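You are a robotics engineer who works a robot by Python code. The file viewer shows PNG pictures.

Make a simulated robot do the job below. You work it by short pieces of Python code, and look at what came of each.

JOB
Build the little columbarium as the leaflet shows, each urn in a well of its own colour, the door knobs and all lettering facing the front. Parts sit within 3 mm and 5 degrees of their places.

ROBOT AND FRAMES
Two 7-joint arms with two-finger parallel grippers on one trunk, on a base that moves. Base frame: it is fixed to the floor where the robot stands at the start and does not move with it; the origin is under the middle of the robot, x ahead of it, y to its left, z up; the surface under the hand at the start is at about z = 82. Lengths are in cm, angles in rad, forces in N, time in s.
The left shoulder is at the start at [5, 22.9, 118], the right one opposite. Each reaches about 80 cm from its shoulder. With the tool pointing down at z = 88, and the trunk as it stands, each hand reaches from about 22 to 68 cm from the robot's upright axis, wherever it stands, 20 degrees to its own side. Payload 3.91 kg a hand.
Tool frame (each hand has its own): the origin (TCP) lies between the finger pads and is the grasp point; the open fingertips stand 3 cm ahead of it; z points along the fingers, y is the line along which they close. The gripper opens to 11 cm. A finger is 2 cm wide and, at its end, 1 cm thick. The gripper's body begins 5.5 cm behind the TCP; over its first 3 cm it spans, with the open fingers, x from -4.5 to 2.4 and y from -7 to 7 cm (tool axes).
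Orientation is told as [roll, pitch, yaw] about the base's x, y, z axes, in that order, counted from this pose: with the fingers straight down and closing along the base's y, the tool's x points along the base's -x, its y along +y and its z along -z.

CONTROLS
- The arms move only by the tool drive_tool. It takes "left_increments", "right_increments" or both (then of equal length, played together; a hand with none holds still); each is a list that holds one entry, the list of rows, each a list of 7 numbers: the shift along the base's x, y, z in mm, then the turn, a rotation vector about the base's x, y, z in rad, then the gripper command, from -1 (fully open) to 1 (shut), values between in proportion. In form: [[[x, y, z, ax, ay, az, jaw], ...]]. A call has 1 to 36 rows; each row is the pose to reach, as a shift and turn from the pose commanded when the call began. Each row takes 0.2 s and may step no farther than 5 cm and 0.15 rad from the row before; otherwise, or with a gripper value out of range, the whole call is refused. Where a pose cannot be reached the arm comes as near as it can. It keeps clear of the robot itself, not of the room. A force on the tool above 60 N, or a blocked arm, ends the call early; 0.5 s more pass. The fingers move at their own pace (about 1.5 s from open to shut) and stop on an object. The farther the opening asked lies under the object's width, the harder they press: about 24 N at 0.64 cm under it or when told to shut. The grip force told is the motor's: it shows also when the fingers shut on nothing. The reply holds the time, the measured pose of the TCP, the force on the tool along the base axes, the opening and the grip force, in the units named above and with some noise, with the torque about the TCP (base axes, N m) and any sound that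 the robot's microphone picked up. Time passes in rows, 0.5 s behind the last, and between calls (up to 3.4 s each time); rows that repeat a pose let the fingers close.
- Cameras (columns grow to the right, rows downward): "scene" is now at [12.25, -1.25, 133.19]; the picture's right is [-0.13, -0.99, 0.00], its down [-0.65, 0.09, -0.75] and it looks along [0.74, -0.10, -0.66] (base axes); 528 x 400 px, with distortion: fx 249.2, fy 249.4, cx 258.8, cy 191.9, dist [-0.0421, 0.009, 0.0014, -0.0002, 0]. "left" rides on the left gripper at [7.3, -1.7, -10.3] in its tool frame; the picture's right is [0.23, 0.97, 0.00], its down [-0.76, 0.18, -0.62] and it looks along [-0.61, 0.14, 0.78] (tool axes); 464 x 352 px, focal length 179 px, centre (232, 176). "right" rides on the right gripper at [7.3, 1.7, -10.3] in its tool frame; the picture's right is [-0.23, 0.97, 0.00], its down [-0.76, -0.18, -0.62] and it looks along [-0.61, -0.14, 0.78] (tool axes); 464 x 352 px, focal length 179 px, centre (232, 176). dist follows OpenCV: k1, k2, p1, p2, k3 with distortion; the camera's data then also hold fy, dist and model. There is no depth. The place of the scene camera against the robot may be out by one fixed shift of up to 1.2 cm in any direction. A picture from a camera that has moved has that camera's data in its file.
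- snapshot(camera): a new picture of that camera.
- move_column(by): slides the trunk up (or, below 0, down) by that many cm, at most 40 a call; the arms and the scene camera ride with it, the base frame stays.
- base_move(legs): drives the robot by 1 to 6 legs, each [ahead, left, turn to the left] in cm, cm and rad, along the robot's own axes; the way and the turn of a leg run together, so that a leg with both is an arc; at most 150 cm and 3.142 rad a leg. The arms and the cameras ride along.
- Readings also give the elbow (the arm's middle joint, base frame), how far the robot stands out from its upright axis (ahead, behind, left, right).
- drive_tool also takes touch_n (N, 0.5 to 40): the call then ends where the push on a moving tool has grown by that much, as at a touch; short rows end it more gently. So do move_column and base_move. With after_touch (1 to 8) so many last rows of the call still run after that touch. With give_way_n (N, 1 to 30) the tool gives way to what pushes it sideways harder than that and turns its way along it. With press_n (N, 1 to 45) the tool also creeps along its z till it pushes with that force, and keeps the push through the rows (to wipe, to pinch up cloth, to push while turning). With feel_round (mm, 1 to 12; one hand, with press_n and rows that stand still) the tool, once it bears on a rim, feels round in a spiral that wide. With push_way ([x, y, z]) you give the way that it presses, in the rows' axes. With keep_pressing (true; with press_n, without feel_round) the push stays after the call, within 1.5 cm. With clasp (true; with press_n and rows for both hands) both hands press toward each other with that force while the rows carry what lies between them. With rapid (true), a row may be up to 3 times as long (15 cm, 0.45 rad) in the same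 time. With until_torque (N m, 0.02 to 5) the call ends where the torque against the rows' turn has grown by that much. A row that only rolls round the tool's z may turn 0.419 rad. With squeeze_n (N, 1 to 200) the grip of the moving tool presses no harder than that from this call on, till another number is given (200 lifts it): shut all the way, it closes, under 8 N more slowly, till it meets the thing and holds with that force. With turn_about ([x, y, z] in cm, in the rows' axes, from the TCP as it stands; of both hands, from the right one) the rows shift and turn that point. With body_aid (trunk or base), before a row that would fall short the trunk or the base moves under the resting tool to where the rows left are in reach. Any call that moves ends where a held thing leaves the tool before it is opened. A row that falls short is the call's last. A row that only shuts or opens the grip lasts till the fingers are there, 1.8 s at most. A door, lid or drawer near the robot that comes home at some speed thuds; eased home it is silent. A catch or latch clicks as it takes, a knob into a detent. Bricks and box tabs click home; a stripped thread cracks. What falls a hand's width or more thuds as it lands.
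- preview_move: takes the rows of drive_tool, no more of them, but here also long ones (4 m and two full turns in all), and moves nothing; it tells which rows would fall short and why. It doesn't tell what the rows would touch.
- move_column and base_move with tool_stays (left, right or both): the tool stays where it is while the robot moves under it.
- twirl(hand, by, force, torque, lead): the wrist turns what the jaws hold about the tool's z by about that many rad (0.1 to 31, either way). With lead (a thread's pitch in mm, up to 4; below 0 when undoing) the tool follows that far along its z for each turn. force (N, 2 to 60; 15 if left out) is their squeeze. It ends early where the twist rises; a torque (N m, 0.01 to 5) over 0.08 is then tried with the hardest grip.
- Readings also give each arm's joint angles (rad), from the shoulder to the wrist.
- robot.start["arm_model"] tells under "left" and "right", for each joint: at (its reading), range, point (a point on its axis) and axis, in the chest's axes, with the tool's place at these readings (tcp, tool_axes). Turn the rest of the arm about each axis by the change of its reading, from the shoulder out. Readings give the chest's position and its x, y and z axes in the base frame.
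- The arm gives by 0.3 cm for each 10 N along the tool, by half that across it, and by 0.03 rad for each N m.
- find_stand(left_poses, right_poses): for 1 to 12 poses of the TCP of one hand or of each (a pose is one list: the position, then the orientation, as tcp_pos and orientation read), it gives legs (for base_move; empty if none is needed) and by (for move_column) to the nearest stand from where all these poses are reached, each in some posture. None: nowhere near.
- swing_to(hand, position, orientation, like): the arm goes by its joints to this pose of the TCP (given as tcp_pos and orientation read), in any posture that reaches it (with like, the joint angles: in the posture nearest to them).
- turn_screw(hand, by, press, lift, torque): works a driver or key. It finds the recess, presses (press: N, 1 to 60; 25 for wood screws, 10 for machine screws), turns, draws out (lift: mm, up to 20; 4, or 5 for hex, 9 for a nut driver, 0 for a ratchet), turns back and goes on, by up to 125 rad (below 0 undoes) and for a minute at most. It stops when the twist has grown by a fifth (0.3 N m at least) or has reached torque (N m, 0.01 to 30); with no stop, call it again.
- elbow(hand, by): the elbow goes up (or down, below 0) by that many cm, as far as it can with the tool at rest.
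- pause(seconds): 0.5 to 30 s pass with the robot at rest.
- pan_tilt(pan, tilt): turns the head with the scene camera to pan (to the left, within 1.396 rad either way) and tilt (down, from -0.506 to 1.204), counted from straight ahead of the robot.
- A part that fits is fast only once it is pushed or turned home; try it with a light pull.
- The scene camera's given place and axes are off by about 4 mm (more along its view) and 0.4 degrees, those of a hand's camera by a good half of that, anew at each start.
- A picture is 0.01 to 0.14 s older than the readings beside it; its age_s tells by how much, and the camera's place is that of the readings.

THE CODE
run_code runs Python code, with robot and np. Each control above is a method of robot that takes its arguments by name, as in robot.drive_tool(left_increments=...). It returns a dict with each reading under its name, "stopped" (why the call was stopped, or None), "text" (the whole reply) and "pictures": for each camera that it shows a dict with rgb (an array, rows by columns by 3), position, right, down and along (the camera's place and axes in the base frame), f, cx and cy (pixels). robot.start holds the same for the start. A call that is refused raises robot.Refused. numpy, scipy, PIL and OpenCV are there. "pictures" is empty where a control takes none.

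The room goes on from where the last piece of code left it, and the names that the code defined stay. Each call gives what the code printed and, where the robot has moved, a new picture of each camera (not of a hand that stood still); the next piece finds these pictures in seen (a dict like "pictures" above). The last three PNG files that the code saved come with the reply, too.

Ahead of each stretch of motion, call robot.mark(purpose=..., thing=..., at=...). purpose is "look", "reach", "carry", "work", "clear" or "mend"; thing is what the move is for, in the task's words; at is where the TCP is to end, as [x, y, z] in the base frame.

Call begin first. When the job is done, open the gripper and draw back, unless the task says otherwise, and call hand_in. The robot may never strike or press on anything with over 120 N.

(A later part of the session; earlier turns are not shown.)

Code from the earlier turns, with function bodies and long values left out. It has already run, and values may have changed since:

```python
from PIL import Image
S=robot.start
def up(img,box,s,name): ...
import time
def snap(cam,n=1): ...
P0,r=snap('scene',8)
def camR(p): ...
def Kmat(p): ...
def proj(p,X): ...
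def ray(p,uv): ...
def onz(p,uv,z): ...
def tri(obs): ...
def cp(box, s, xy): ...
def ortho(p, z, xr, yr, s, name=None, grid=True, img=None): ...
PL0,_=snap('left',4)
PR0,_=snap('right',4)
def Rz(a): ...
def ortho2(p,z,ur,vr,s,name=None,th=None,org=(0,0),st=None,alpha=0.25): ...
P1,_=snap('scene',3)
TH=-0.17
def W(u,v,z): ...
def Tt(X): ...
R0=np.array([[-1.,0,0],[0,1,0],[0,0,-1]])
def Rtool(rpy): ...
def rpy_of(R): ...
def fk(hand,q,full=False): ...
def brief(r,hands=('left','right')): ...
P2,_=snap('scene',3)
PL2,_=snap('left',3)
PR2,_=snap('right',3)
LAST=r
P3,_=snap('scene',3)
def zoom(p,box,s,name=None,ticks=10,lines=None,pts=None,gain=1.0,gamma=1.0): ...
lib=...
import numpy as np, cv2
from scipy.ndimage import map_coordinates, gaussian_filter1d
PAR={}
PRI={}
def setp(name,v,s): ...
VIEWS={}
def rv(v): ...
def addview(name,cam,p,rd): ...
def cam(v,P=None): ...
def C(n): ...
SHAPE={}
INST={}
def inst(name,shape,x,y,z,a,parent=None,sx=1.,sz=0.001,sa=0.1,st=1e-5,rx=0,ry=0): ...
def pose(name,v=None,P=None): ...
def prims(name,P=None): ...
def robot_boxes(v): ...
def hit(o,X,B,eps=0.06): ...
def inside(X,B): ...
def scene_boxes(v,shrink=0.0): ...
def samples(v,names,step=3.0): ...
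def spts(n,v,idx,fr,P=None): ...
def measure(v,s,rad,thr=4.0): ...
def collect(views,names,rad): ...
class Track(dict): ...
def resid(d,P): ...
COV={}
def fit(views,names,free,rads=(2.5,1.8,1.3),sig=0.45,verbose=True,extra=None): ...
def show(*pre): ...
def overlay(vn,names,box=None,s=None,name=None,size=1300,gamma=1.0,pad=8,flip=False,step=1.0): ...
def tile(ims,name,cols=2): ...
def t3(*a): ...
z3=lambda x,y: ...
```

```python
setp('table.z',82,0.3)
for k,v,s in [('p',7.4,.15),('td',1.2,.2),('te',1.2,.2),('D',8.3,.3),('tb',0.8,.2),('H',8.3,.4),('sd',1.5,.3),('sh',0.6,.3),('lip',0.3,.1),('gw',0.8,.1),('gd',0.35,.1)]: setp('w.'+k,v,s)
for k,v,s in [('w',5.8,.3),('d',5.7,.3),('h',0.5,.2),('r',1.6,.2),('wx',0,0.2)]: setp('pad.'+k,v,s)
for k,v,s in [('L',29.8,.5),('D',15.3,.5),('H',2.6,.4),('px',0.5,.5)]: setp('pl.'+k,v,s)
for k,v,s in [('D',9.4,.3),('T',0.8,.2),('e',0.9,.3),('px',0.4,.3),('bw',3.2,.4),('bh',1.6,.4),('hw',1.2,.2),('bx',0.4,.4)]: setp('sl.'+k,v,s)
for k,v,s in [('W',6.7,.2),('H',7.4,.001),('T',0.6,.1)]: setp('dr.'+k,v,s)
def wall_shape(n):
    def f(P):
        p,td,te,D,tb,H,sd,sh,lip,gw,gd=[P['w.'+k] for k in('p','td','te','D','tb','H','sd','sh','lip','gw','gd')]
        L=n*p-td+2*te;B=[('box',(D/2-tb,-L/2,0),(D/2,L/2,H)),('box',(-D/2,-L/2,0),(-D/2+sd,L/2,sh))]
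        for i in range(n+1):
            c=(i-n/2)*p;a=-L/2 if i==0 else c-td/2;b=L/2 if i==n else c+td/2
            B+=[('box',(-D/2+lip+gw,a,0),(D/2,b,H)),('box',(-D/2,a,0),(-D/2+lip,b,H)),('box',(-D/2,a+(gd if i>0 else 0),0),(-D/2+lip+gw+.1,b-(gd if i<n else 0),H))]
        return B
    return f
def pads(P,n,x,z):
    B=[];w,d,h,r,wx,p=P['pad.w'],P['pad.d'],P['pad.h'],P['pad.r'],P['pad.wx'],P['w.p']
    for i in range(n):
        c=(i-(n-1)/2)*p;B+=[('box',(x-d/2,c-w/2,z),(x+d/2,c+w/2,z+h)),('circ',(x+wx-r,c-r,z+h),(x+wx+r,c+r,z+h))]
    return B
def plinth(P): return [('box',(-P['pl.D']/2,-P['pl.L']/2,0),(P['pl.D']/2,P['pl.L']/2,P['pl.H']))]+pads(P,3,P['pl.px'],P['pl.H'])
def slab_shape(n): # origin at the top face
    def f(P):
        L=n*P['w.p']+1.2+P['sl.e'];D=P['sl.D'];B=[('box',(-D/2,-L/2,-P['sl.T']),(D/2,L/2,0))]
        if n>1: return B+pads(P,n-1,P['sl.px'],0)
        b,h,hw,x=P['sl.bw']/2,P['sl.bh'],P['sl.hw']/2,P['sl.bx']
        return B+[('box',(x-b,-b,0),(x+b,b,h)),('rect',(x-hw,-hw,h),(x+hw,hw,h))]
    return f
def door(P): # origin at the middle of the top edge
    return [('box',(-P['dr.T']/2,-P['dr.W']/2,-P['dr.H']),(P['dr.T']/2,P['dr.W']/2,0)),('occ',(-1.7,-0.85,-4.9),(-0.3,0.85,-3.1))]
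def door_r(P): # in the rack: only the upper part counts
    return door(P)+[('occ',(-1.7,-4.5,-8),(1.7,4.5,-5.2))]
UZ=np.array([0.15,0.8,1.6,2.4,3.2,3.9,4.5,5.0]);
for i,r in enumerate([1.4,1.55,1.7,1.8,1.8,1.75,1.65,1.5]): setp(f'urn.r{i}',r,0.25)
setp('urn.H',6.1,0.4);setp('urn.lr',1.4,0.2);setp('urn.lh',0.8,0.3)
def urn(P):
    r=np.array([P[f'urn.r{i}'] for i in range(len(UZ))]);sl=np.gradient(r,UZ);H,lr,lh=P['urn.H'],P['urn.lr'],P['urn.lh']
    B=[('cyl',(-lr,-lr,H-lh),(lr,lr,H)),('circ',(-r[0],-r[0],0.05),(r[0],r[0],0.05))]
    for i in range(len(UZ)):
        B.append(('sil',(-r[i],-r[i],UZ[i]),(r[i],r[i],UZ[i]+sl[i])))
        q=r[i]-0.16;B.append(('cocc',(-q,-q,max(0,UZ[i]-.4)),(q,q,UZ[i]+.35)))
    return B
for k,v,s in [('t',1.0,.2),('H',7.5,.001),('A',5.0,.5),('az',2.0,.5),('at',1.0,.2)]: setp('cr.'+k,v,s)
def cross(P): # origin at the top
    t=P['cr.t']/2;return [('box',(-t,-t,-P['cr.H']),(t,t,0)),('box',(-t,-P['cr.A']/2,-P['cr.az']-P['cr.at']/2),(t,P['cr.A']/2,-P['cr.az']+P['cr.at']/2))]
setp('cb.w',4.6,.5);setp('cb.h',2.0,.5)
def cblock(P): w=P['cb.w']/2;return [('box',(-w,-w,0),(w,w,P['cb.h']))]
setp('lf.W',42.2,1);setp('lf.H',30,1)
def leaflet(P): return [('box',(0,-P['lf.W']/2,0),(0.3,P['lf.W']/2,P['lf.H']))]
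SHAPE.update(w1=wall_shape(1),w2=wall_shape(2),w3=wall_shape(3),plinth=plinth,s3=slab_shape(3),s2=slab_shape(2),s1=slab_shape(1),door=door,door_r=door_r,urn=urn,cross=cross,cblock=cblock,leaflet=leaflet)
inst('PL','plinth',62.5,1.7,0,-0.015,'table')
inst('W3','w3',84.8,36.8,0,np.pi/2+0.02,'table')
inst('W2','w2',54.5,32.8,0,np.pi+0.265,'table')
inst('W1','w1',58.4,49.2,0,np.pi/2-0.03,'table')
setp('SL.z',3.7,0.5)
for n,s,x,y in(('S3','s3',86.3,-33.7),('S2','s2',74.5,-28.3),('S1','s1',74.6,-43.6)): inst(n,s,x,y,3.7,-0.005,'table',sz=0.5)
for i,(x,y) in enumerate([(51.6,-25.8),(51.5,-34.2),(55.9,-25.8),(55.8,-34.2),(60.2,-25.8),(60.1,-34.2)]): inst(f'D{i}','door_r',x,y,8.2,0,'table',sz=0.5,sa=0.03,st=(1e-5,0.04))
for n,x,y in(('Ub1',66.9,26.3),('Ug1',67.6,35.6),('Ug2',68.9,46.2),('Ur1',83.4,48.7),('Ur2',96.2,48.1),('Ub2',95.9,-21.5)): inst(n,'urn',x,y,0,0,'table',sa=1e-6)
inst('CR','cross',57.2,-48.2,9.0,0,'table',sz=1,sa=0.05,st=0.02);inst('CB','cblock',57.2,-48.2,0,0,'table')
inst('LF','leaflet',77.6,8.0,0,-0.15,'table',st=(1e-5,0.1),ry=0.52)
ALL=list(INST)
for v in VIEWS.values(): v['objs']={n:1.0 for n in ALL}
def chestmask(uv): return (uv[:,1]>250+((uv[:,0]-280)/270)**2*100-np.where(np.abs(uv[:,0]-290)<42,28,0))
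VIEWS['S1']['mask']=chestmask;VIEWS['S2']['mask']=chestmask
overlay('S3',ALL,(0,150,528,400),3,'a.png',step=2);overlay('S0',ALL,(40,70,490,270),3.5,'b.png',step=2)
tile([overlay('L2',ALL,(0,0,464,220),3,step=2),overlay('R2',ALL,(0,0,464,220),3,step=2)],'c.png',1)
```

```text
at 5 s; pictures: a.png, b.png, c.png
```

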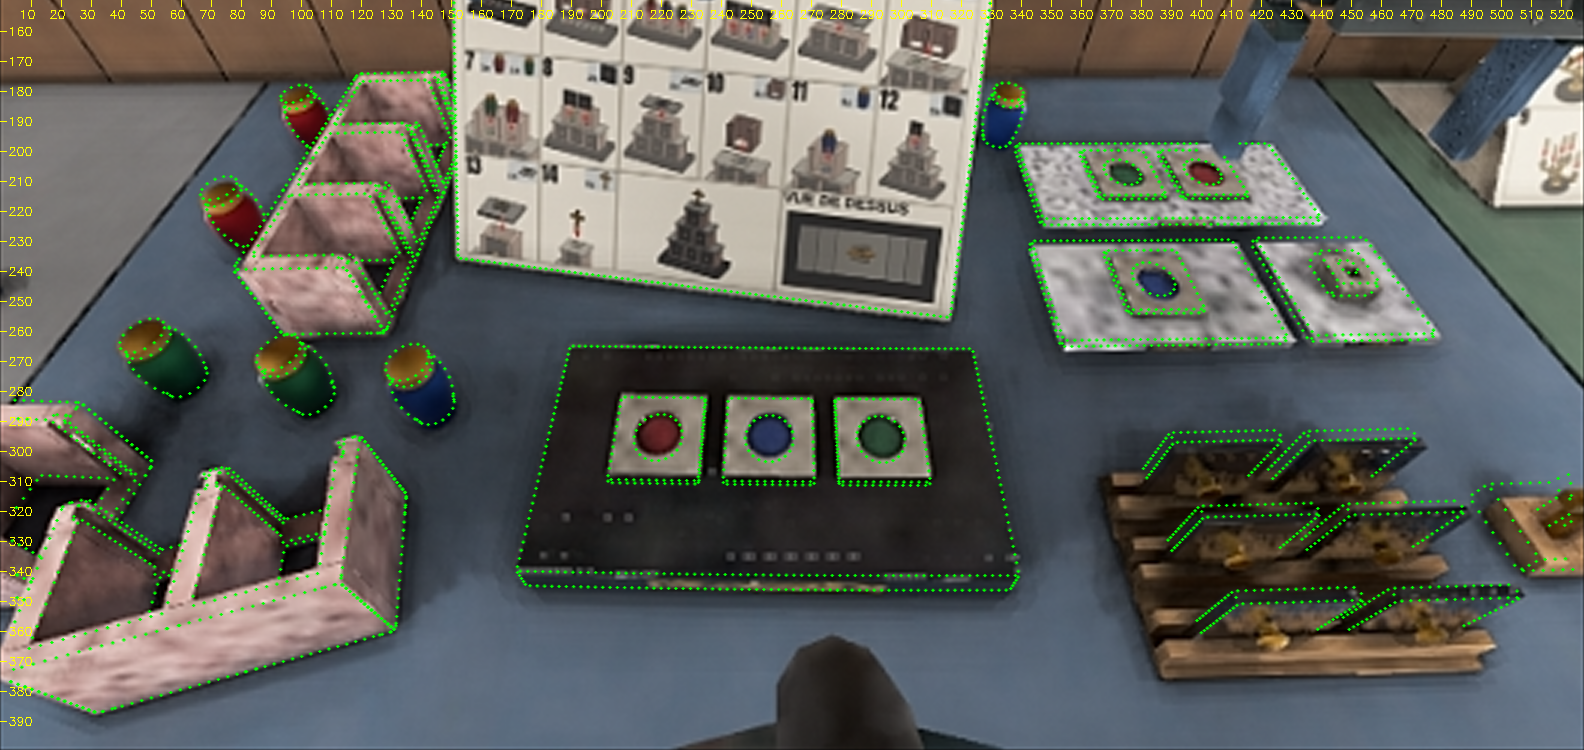

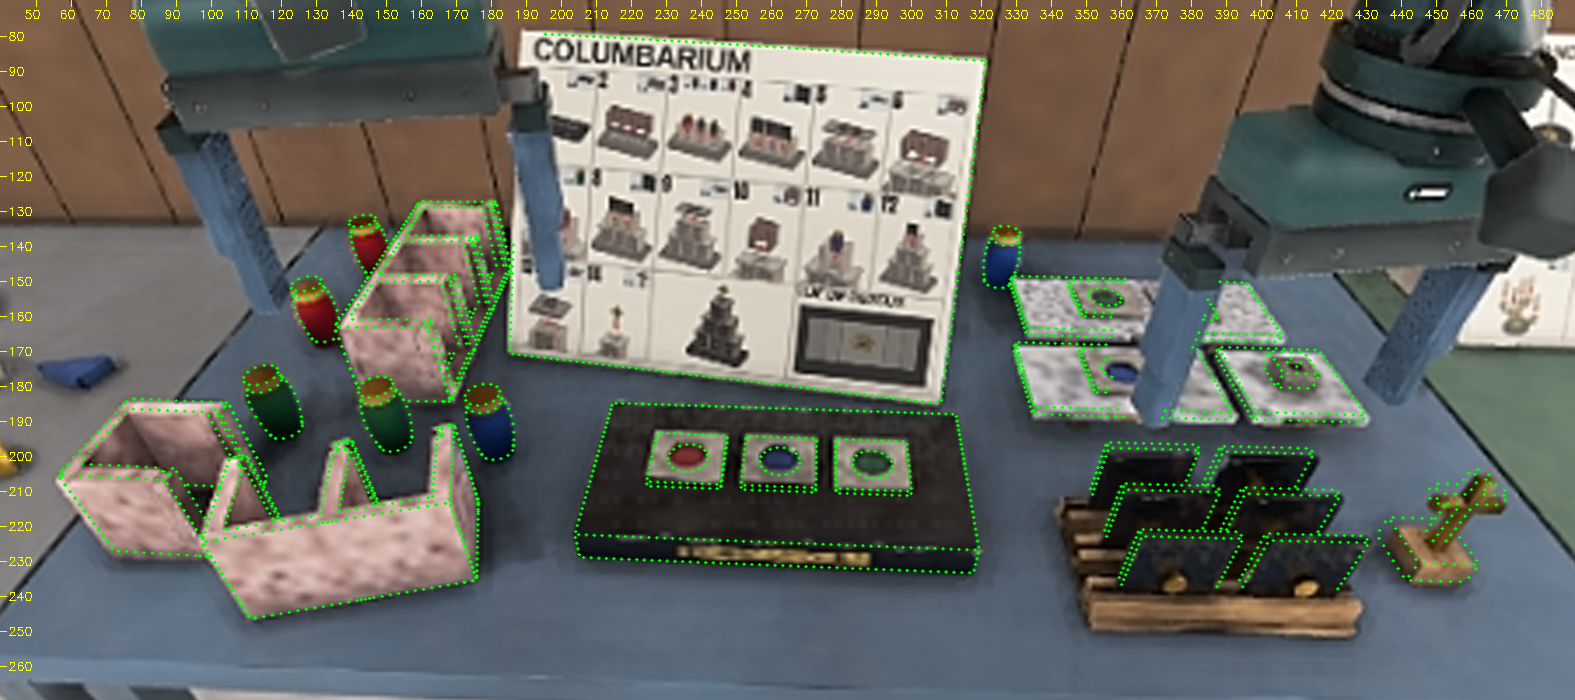

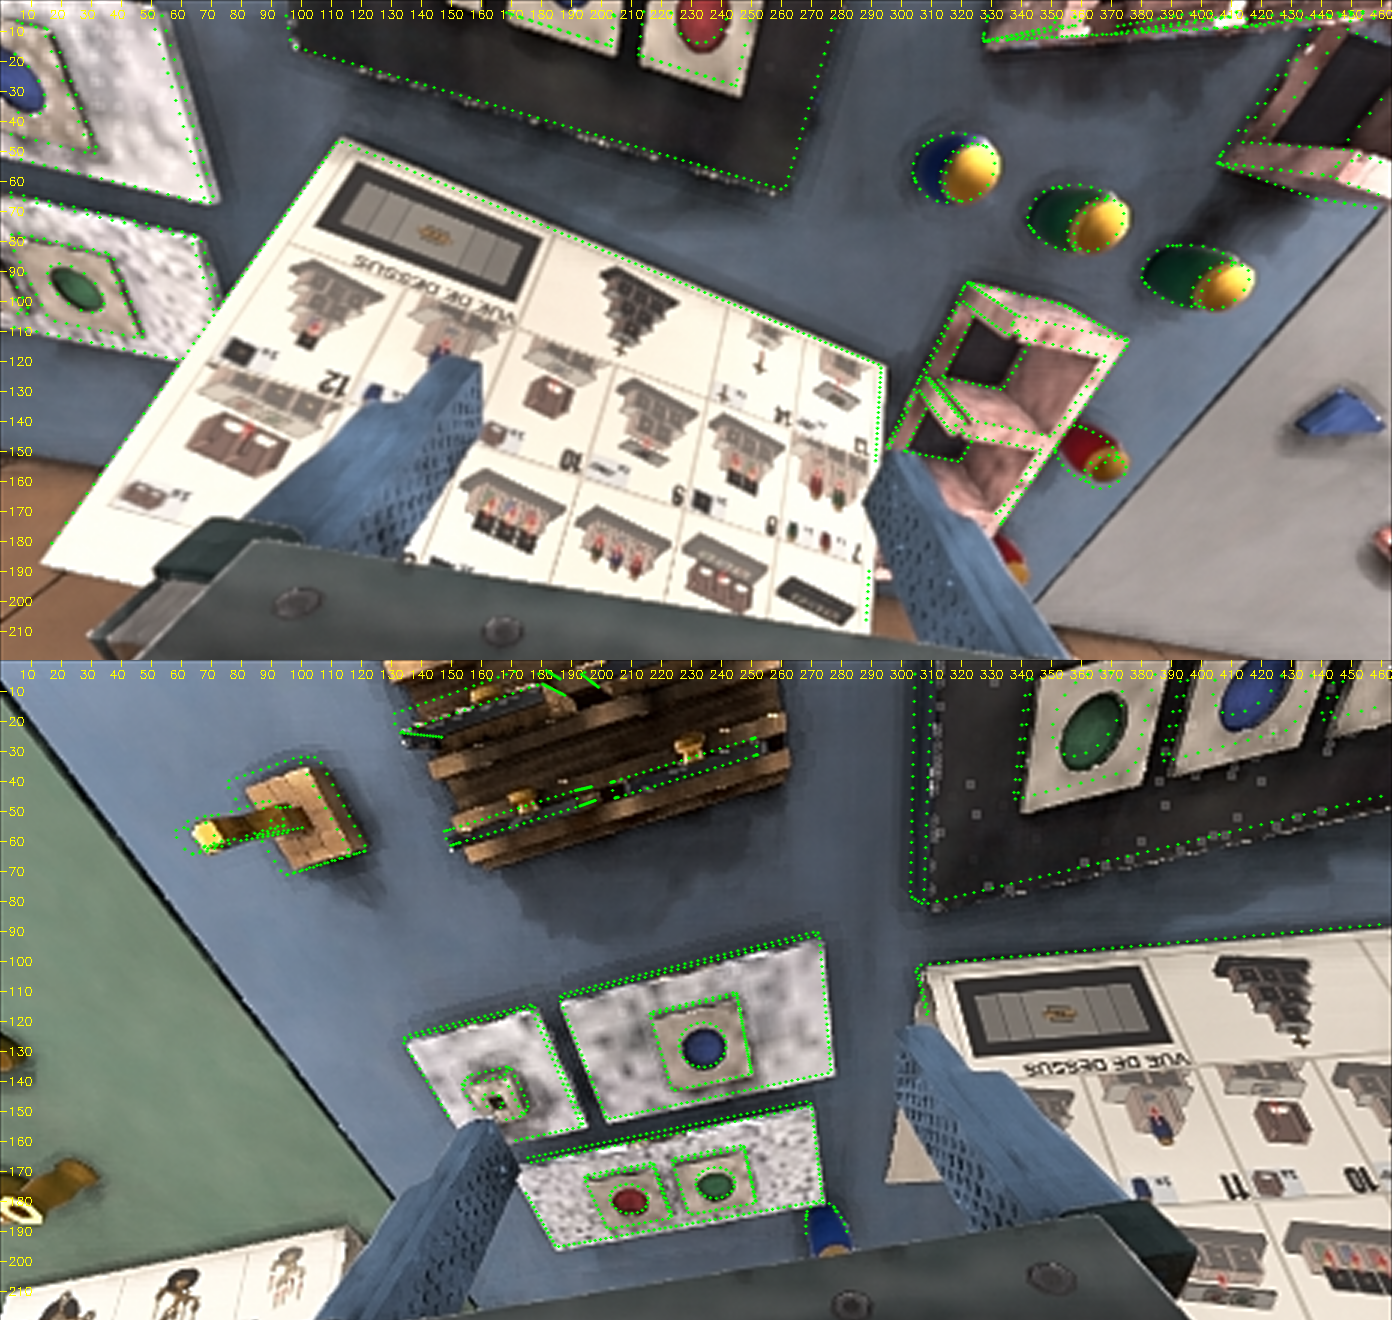

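```python
t=time.time()
main=['PL','W3','W2','W1','S3','S2','S1','Ub1','Ug1','Ug2','Ur1','Ur2','Ub2','LF']
VN=list(VIEWS)
iscam=lambda k:k.split('.')[0] in('scene','left','right')
fit(VN,main,lambda k:iscam(k),rads=(5,4,3))
fit(VN,main,lambda k:True,rads=(3,2.2,1.6,1.3))
print(time.time()-t)
show('scene','left','right','table','w','pad','pl','sl','urn','lf',*main)
overlay('S3',ALL,(0,150,528,400),3,'a.png',step=2);overlay('S0',ALL,(40,70,490,270),3.5,'b.png',step=2)
tile([overlay('L2',ALL,(0,0,464,220),3,step=2),overlay('R2',ALL,(0,0,464,220),3,step=2)],'c.png',1)
```

```text
n 9514 median |r| 0.64 px
n 9290 median |r| 0.17 px
56.87997078895569
scene r0=-0.0003(0.0005) p0=-0.207(0.221) r1=0.0002(0.0008) p1=0.214(0.117) r2=-0.0018(0.0009) p2=0.271(0.147) s0=0.392(0.166) s1=0.0806(0.2359) s2=0.394(0.191)
left r0=0.0020(0.0010) p0=-0.0827(0.1180) r1=-0.0030(0.0009) p1=0.0347(0.1159) r2=-0.0027(0.0010) p2=0.0891(0.1513)
right r0=-0.0007(0.0014) p0=0.0071(0.1038) r1=0.0012(0.0012) p1=-0.219(0.110) r2=0.0001(0.0011) p2=-0.122(0.145)
table z=82.199(0.148)
w p=7.394(0.011) td=1.396(0.012) te=1.374(0.008) D=8.188(0.014) tb=0.983(0.012) H=8.305(0.018) sd=1.645(0.032) sh=0.565(0.040) lip=0.271(0.020) gw=0.731(0.022) gd=0.378(0.022)
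pad w=5.937(0.015) d=5.523(0.021) h=0.566(0.015) r=1.531(0.007) wx=-0.0134(0.0133)
pl L=29.765(0.040) D=15.475(0.023) H=2.515(0.021) px=0.945(0.014)
sl D=9.416(0.019) T=0.916(0.015) e=1.387(0.024) px=0.272(0.017) bw=3.234(0.032) bh=1.665(0.028) hw=1.116(0.062) bx=0.296(0.031)
urn r0=1.478(0.017) r1=1.477(0.047) r2=1.642(0.022) r3=1.666(0.017) r4=1.704(0.017) r5=1.729(0.031) r6=1.631(0.023) r7=1.630(0.024) H=6.276(0.024) lr=1.413(0.010) lh=0.910(0.024)
lf W=42.215(0.057) H=30.168(0.038)
PL x=62.695(0.122) y=2.062(0.112) a=-0.0210(0.0012)
W3 x=85.011(0.152) y=36.760(0.143) a=1.602(0.001)
W2 x=54.917(0.139) y=33.205(0.134) a=3.414(0.001)
W1 x=58.458(0.152) y=49.385(0.150) a=1.579(0.002)
S3 dr0=0.0005(0.0004) dp0=-0.0197(0.0233) dr1=0.0003(0.0004) dp1=0.0087(0.0260) dr2=-0.0001(0.0004) dp2=0.0093(0.0244) x=86.798(0.120) y=-33.799(0.106) z=3.188(0.033) a=-0.0002(0.0017)
S2 dr0=-0.0001(0.0004) dp0=-0.0429(0.0225) dr1=0.0006(0.0004) dp1=0.0042(0.0257) dr2=0.0006(0.0003) dp2=-0.0227(0.0234) x=74.773(0.115) y=-28.297(0.101) z=3.214(0.030) a=-0.0042(0.0019)
S1 dr0=-0.0006(0.0004) dp0=0.0291(0.0255) dr1=-0.0002(0.0004) dp1=-0.0099(0.0262) dr2=-0.0002(0.0004) dp2=-0.0055(0.0240) x=74.747(0.117) y=-43.526(0.107) z=3.148(0.053) a=0.0011(0.0037)
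Ub1 x=66.988(0.138) y=26.391(0.131)
Ug1 x=67.761(0.145) y=35.717(0.139)
Ug2 x=69.102(0.153) y=46.326(0.150)
Ur1 x=82.874(0.162) y=48.284(0.156)
Ur2 x=95.980(0.174) y=47.964(0.162)
Ub2 x=95.906(0.137) y=-21.182(0.115)
LF x=77.655(0.131) y=8.462(0.120) a=-0.160(0.001) ry=0.522(0.002)
at 5 s; pictures: a.png, b.png, c.png
```

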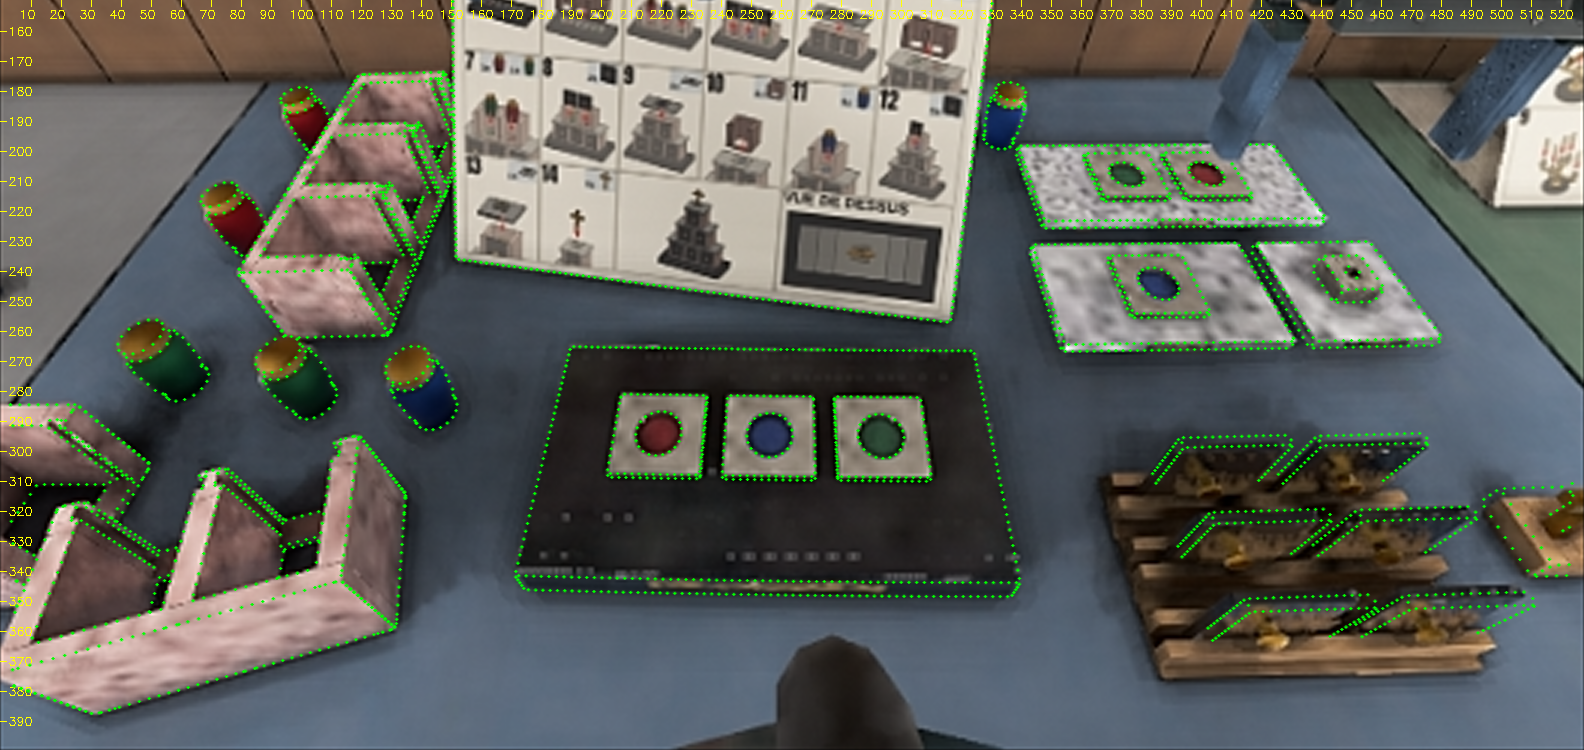

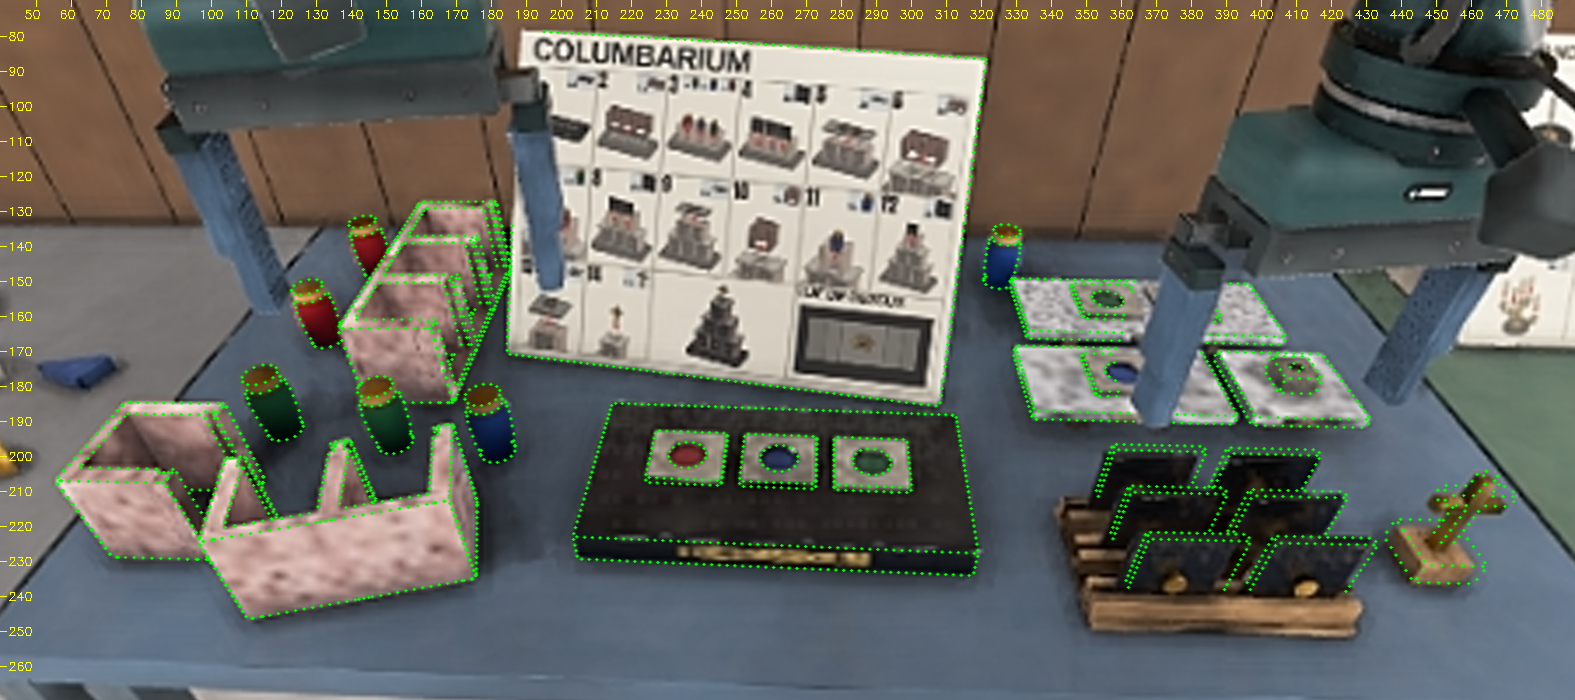

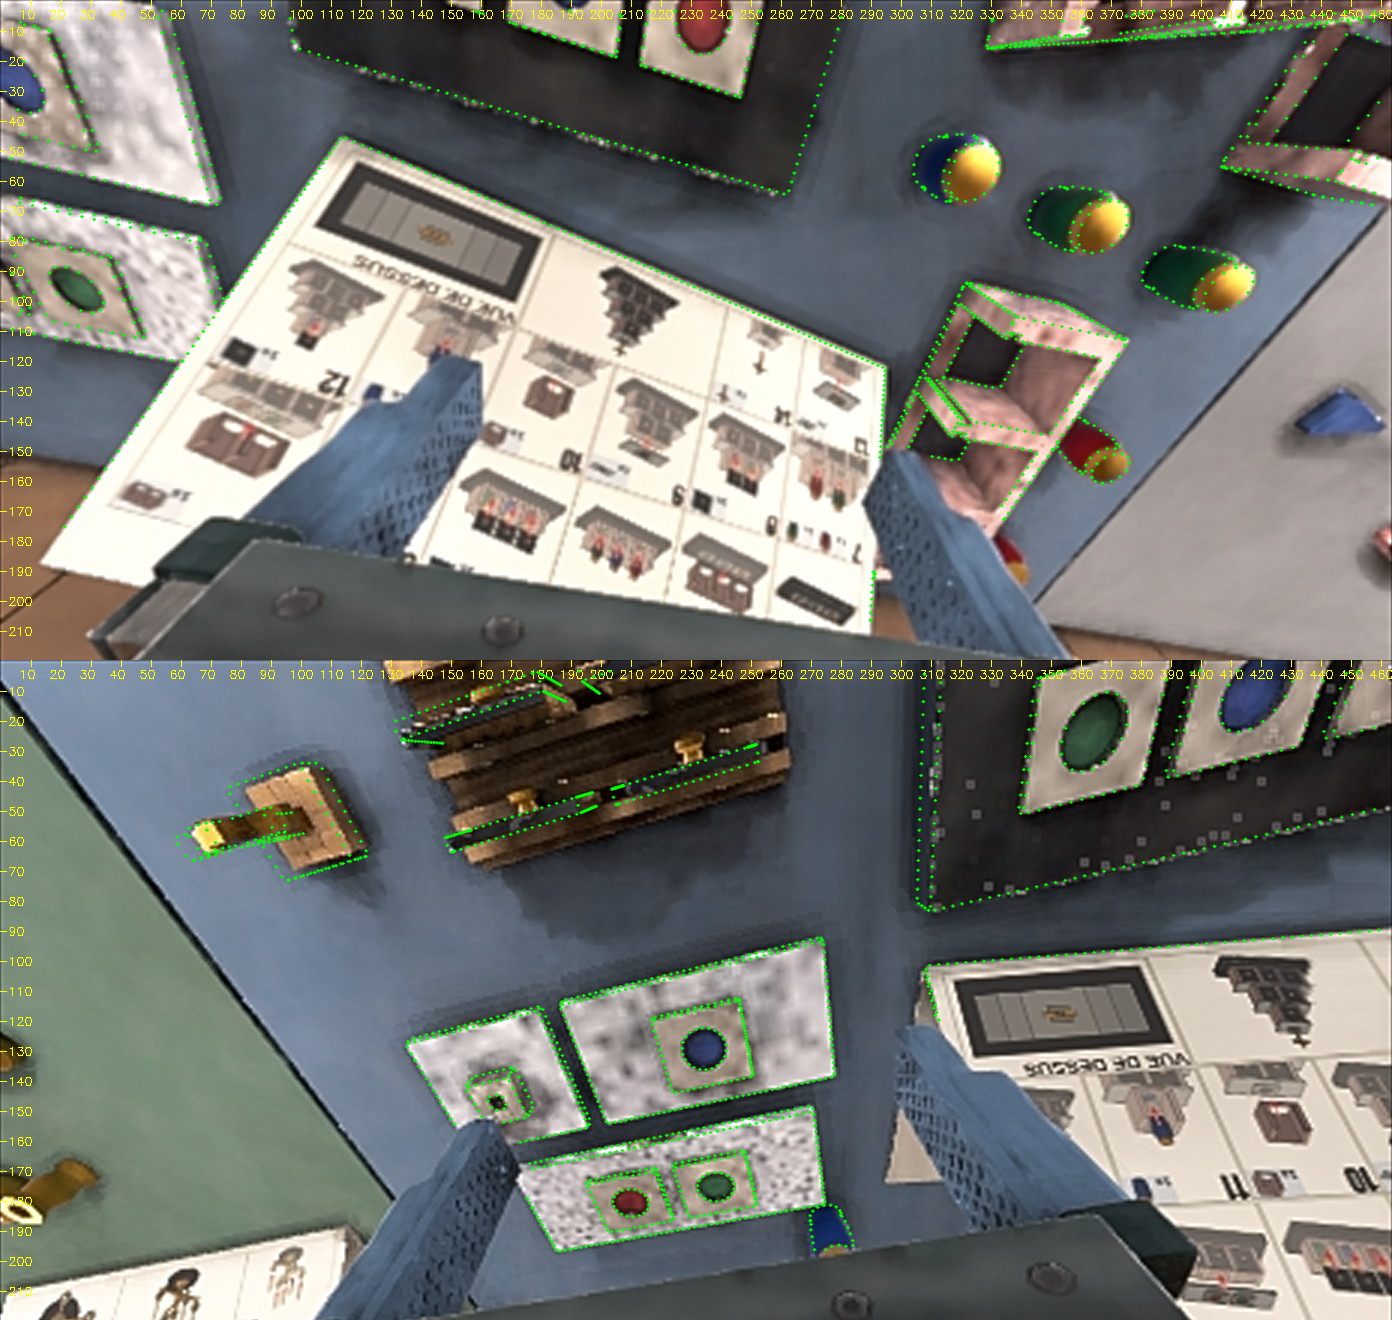

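```python
def boxlines(c,X,R,lo,hi,col=(0,255,0)):
    out=[]
    for ax in range(3):
        a,b=[i for i in range(3) if i!=ax]
        for fa in(0,1):
            for fb in(0,1):
                F=np.zeros((2,3));F[1,ax]=1;F[:,a]=fa;F[:,b]=fb
                Pw=X+(np.array(lo)+F*(np.array(hi)-np.array(lo)))@R.T
                if np.all((Pw-c['position'])@c['along']>0.5): out.append((proj(c,Pw),col))
    return out
def handlines(vn,h):
    v=VIEWS[vn];c=cam(v);X,R,w=v['hands'][h];L=[]
    for s in(-1,1):
        a,b=sorted([s*w/2,s*(w/2+1)]);L+=boxlines(c,X,R,(-1,a,-5.5),(1,b,3))
    L+=boxlines(c,X,R,(-4.5,-7,-8.5),(2.4,7,-5.5),(255,255,0))
    if v['cam']!=h:
        cp_=X+R@np.array([7.3,-1.7 if h=='left' else 1.7,-10.3]);L+=boxlines(c,cp_,R,(-.2,-.2,-.2),(.2,.2,.2),(255,0,0))
    return L
zoom(C('S3'),(125,0,255,160),8,'a.png',lines=handlines('S3','left'))
zoom(C('S0'),(355,70,515,200),9,'b.png',lines=handlines('S0','right'))
tile([zoom(C('R2'),(50,105,420,290),4,lines=handlines('R2','right')),zoom(C('L0'),(20,105,390,290),4,lines=handlines('L0','left'))],'c.png',1)
```

```text
at 5 s; pictures: a.png, b.png, c.png
```

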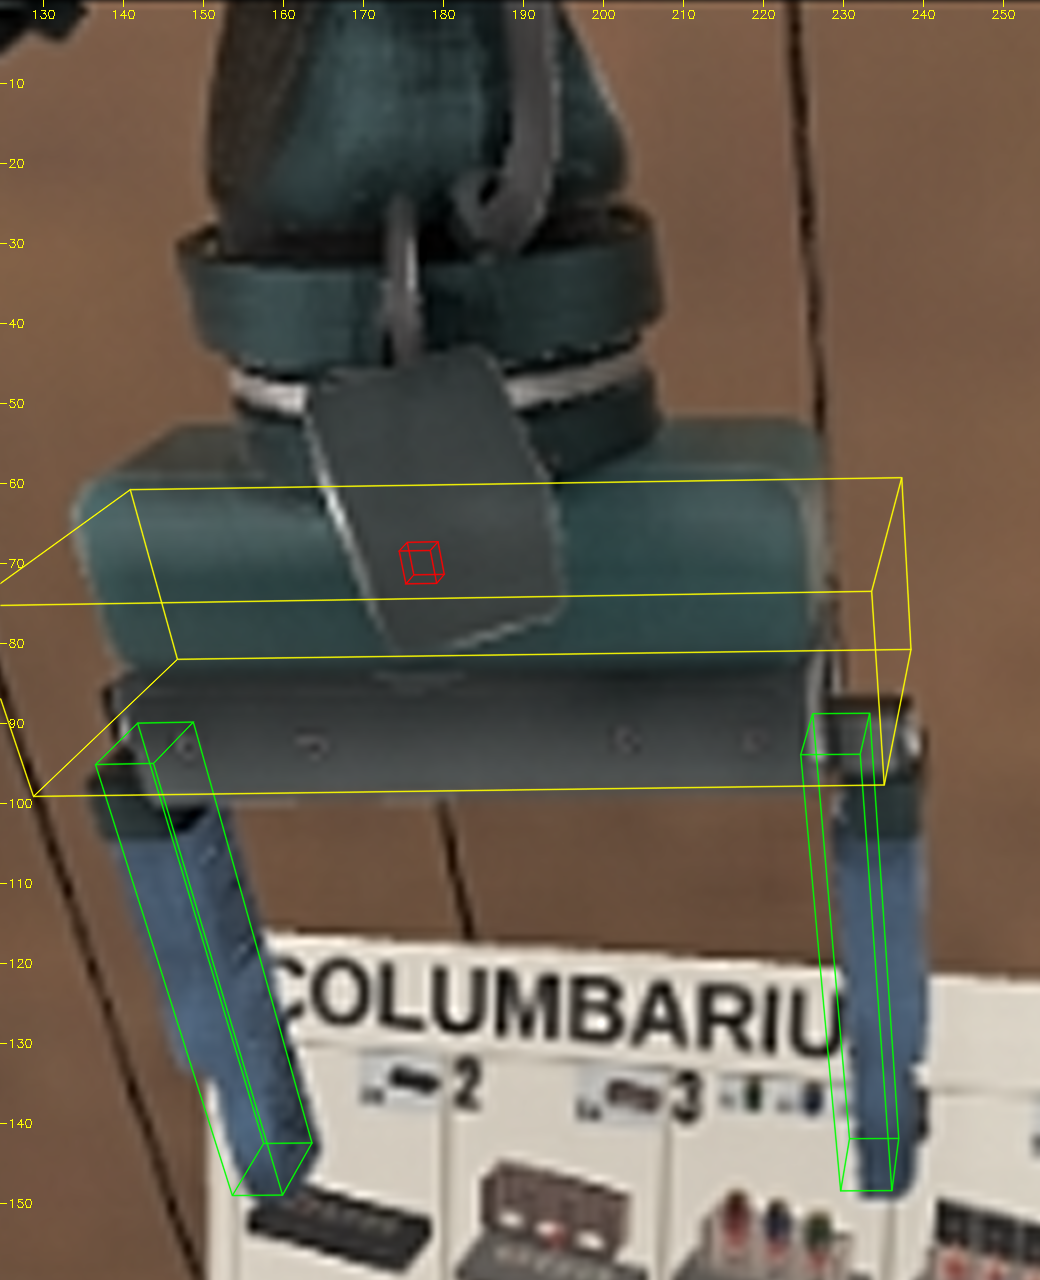

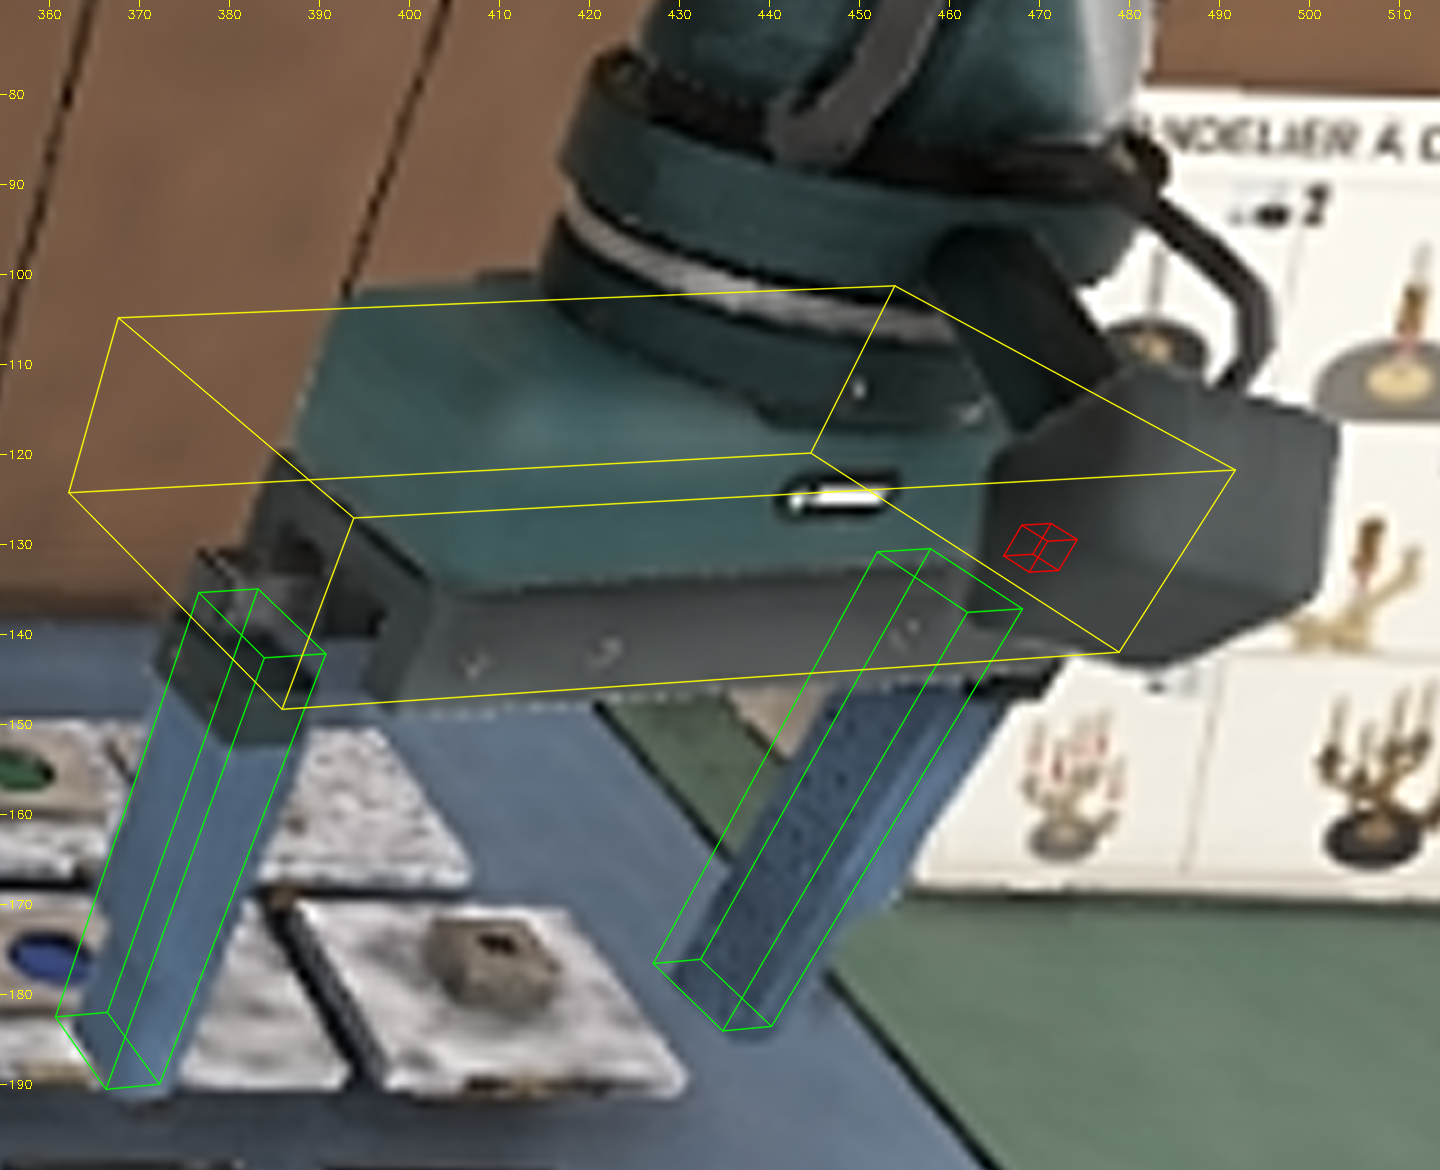

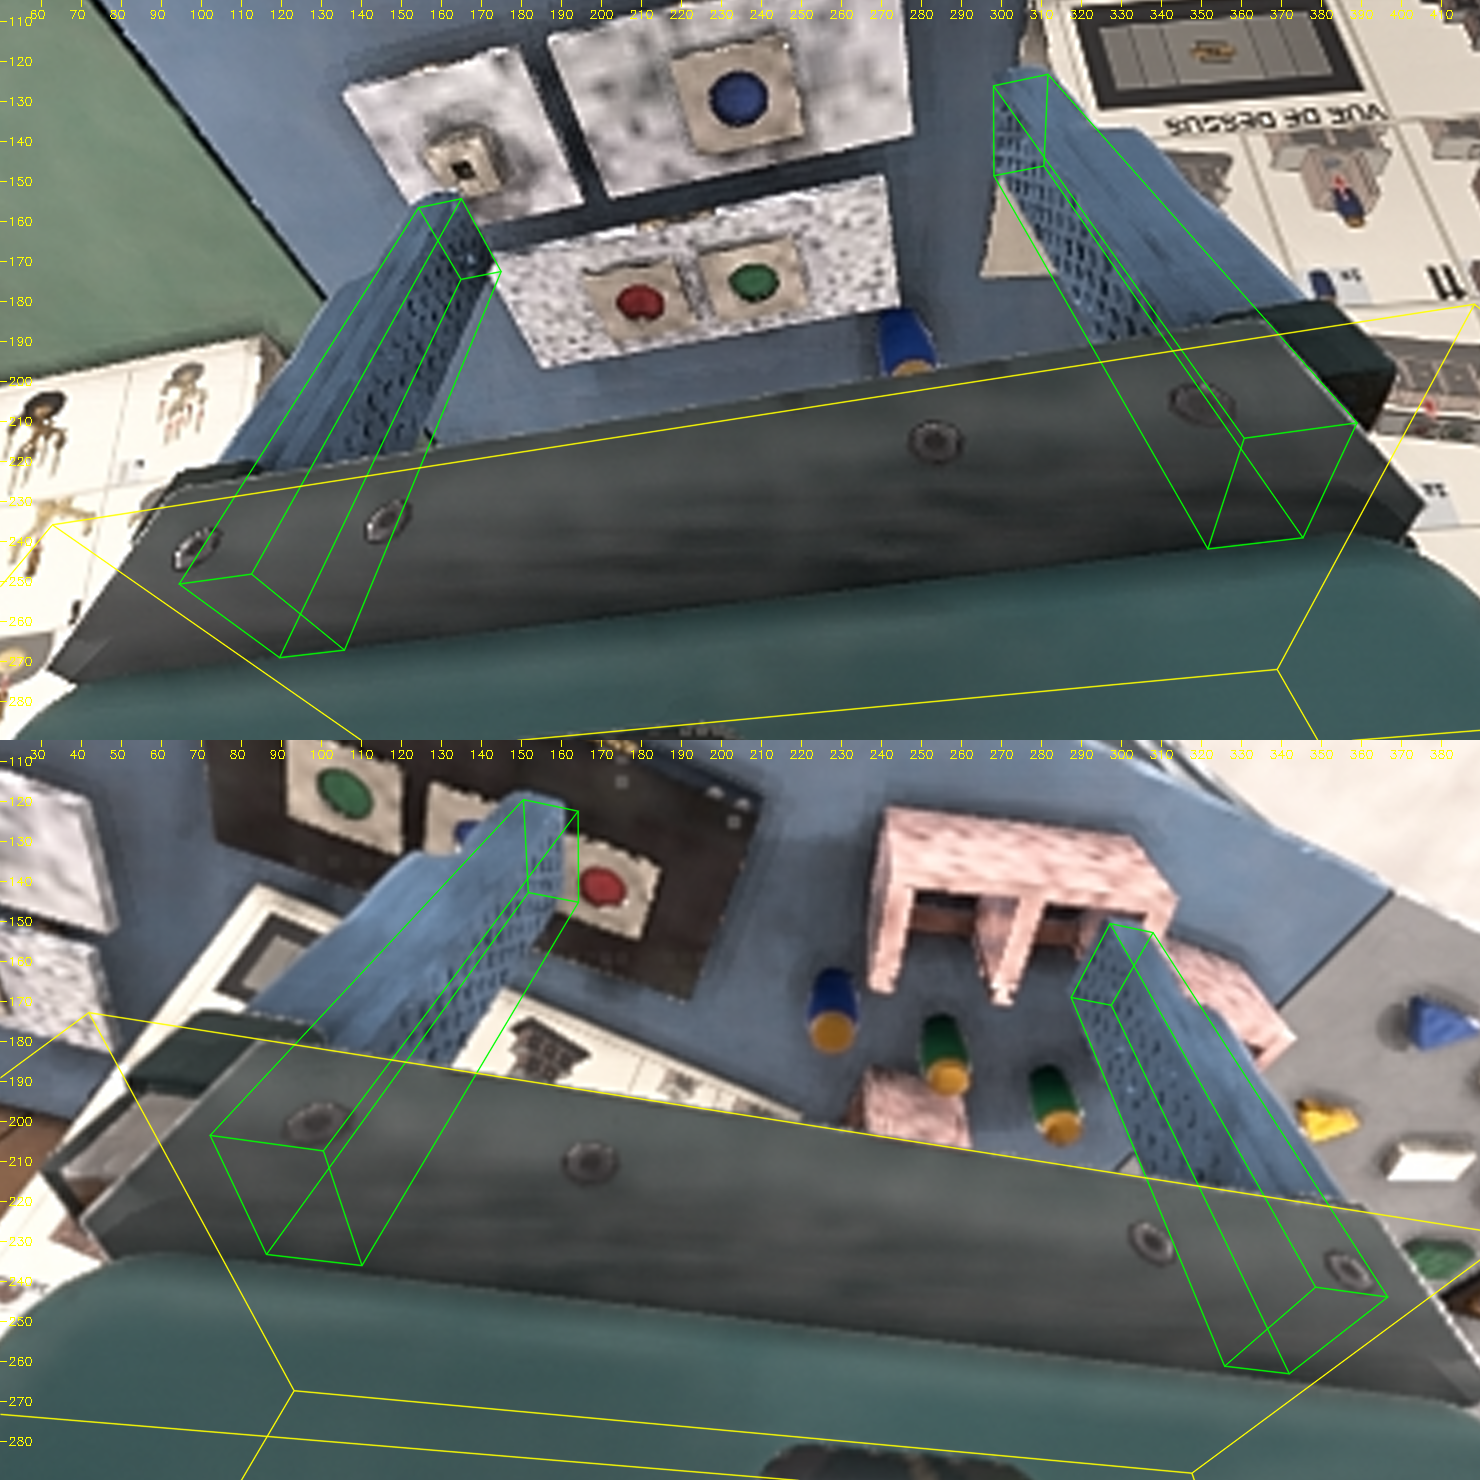

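```python
_pose0=pose
def pose(name,v=None,P=None):
    par=INST[name]['parent']
    if isinstance(par,tuple): # finger: (hand, side); frame: x,z as tool, y outward from the pad
        X,R,w=v['hands'][par[0]];s=par[1]
        return X+R[:,1]*s*w/2,R@np.diag([s,s,1.])
    return _pose0(name,v,P)
_rb0=robot_boxes
SKIPF=[False]
def robot_boxes(v):
    B=_rb0(v)
    if SKIPF[0]: B=[b for b in B if not (abs(b[2][0]+1.15)<1e-6 or abs(b[2][0]+1.3)<1e-6)]
    return B
_samples0=samples
def samples(v,names,step=3.0):
    f=[n for n in names if n.startswith('F_')];o=[n for n in names if not n.startswith('F_')];out={}
    if o: out.update(_samples0(v,o,step))
    if f:
        SKIPF[0]=True
        try: out.update(_samples0(v,f,step))
        finally: SKIPF[0]=False
    return out
for k,v,s in [('a0',0.05,.2),('a1',1.05,.2),('b0',1.0,.2),('zt',3.0,.05),('zs',0.8,.5),('c0',0.2,.3),('c1',1.55,.3),('b1',1.0,.2)]: setp('fg.'+k,v,s)
def finger(P):
    a0,a1,b0,zt,zs,c0,c1,b1=[P['fg.'+k] for k in('a0','a1','b0','zt','zs','c0','c1','b1')]
    return [('box',(-b0,a0,zs),(b0,a1,zt)),('box',(-b1,c0,-4.0),(b1,c1,zs)),('occ',(-1.3,-0.1,-6),(1.3,1.9,-3.9))]
SHAPE['finger']=finger
FN=[]
for h in('left','right'):
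    for s in(-1,1):
        n=f'F_{h}{s}';INST[n]=dict(shape='finger',parent=(h,s));FN.append(n)
for v in VIEWS.values():
    for n in FN: v['objs'][n]=1.0
tile([zoom(C('R2'),(285,112,375,200),8,gamma=.8),zoom(C('R2'),(100,145,190,233),8,gamma=.8),zoom(C('L0'),(80,110,170,198),8),zoom(C('L0'),(275,140,365,228),8)],'a.png')
tile([zoom(C('S3'),(130,95,175,155),11),zoom(C('S3'),(215,95,260,155),11),zoom(C('S3'),(395,145,440,205),11),zoom(C('S2'),(120,0,165,60),11),zoom(C('S2'),(212,0,257,60),11),zoom(C('S1'),(120,5,165,65),11)],'b.png',3)
```

```text
at 5 s; pictures: a.png, b.png
```

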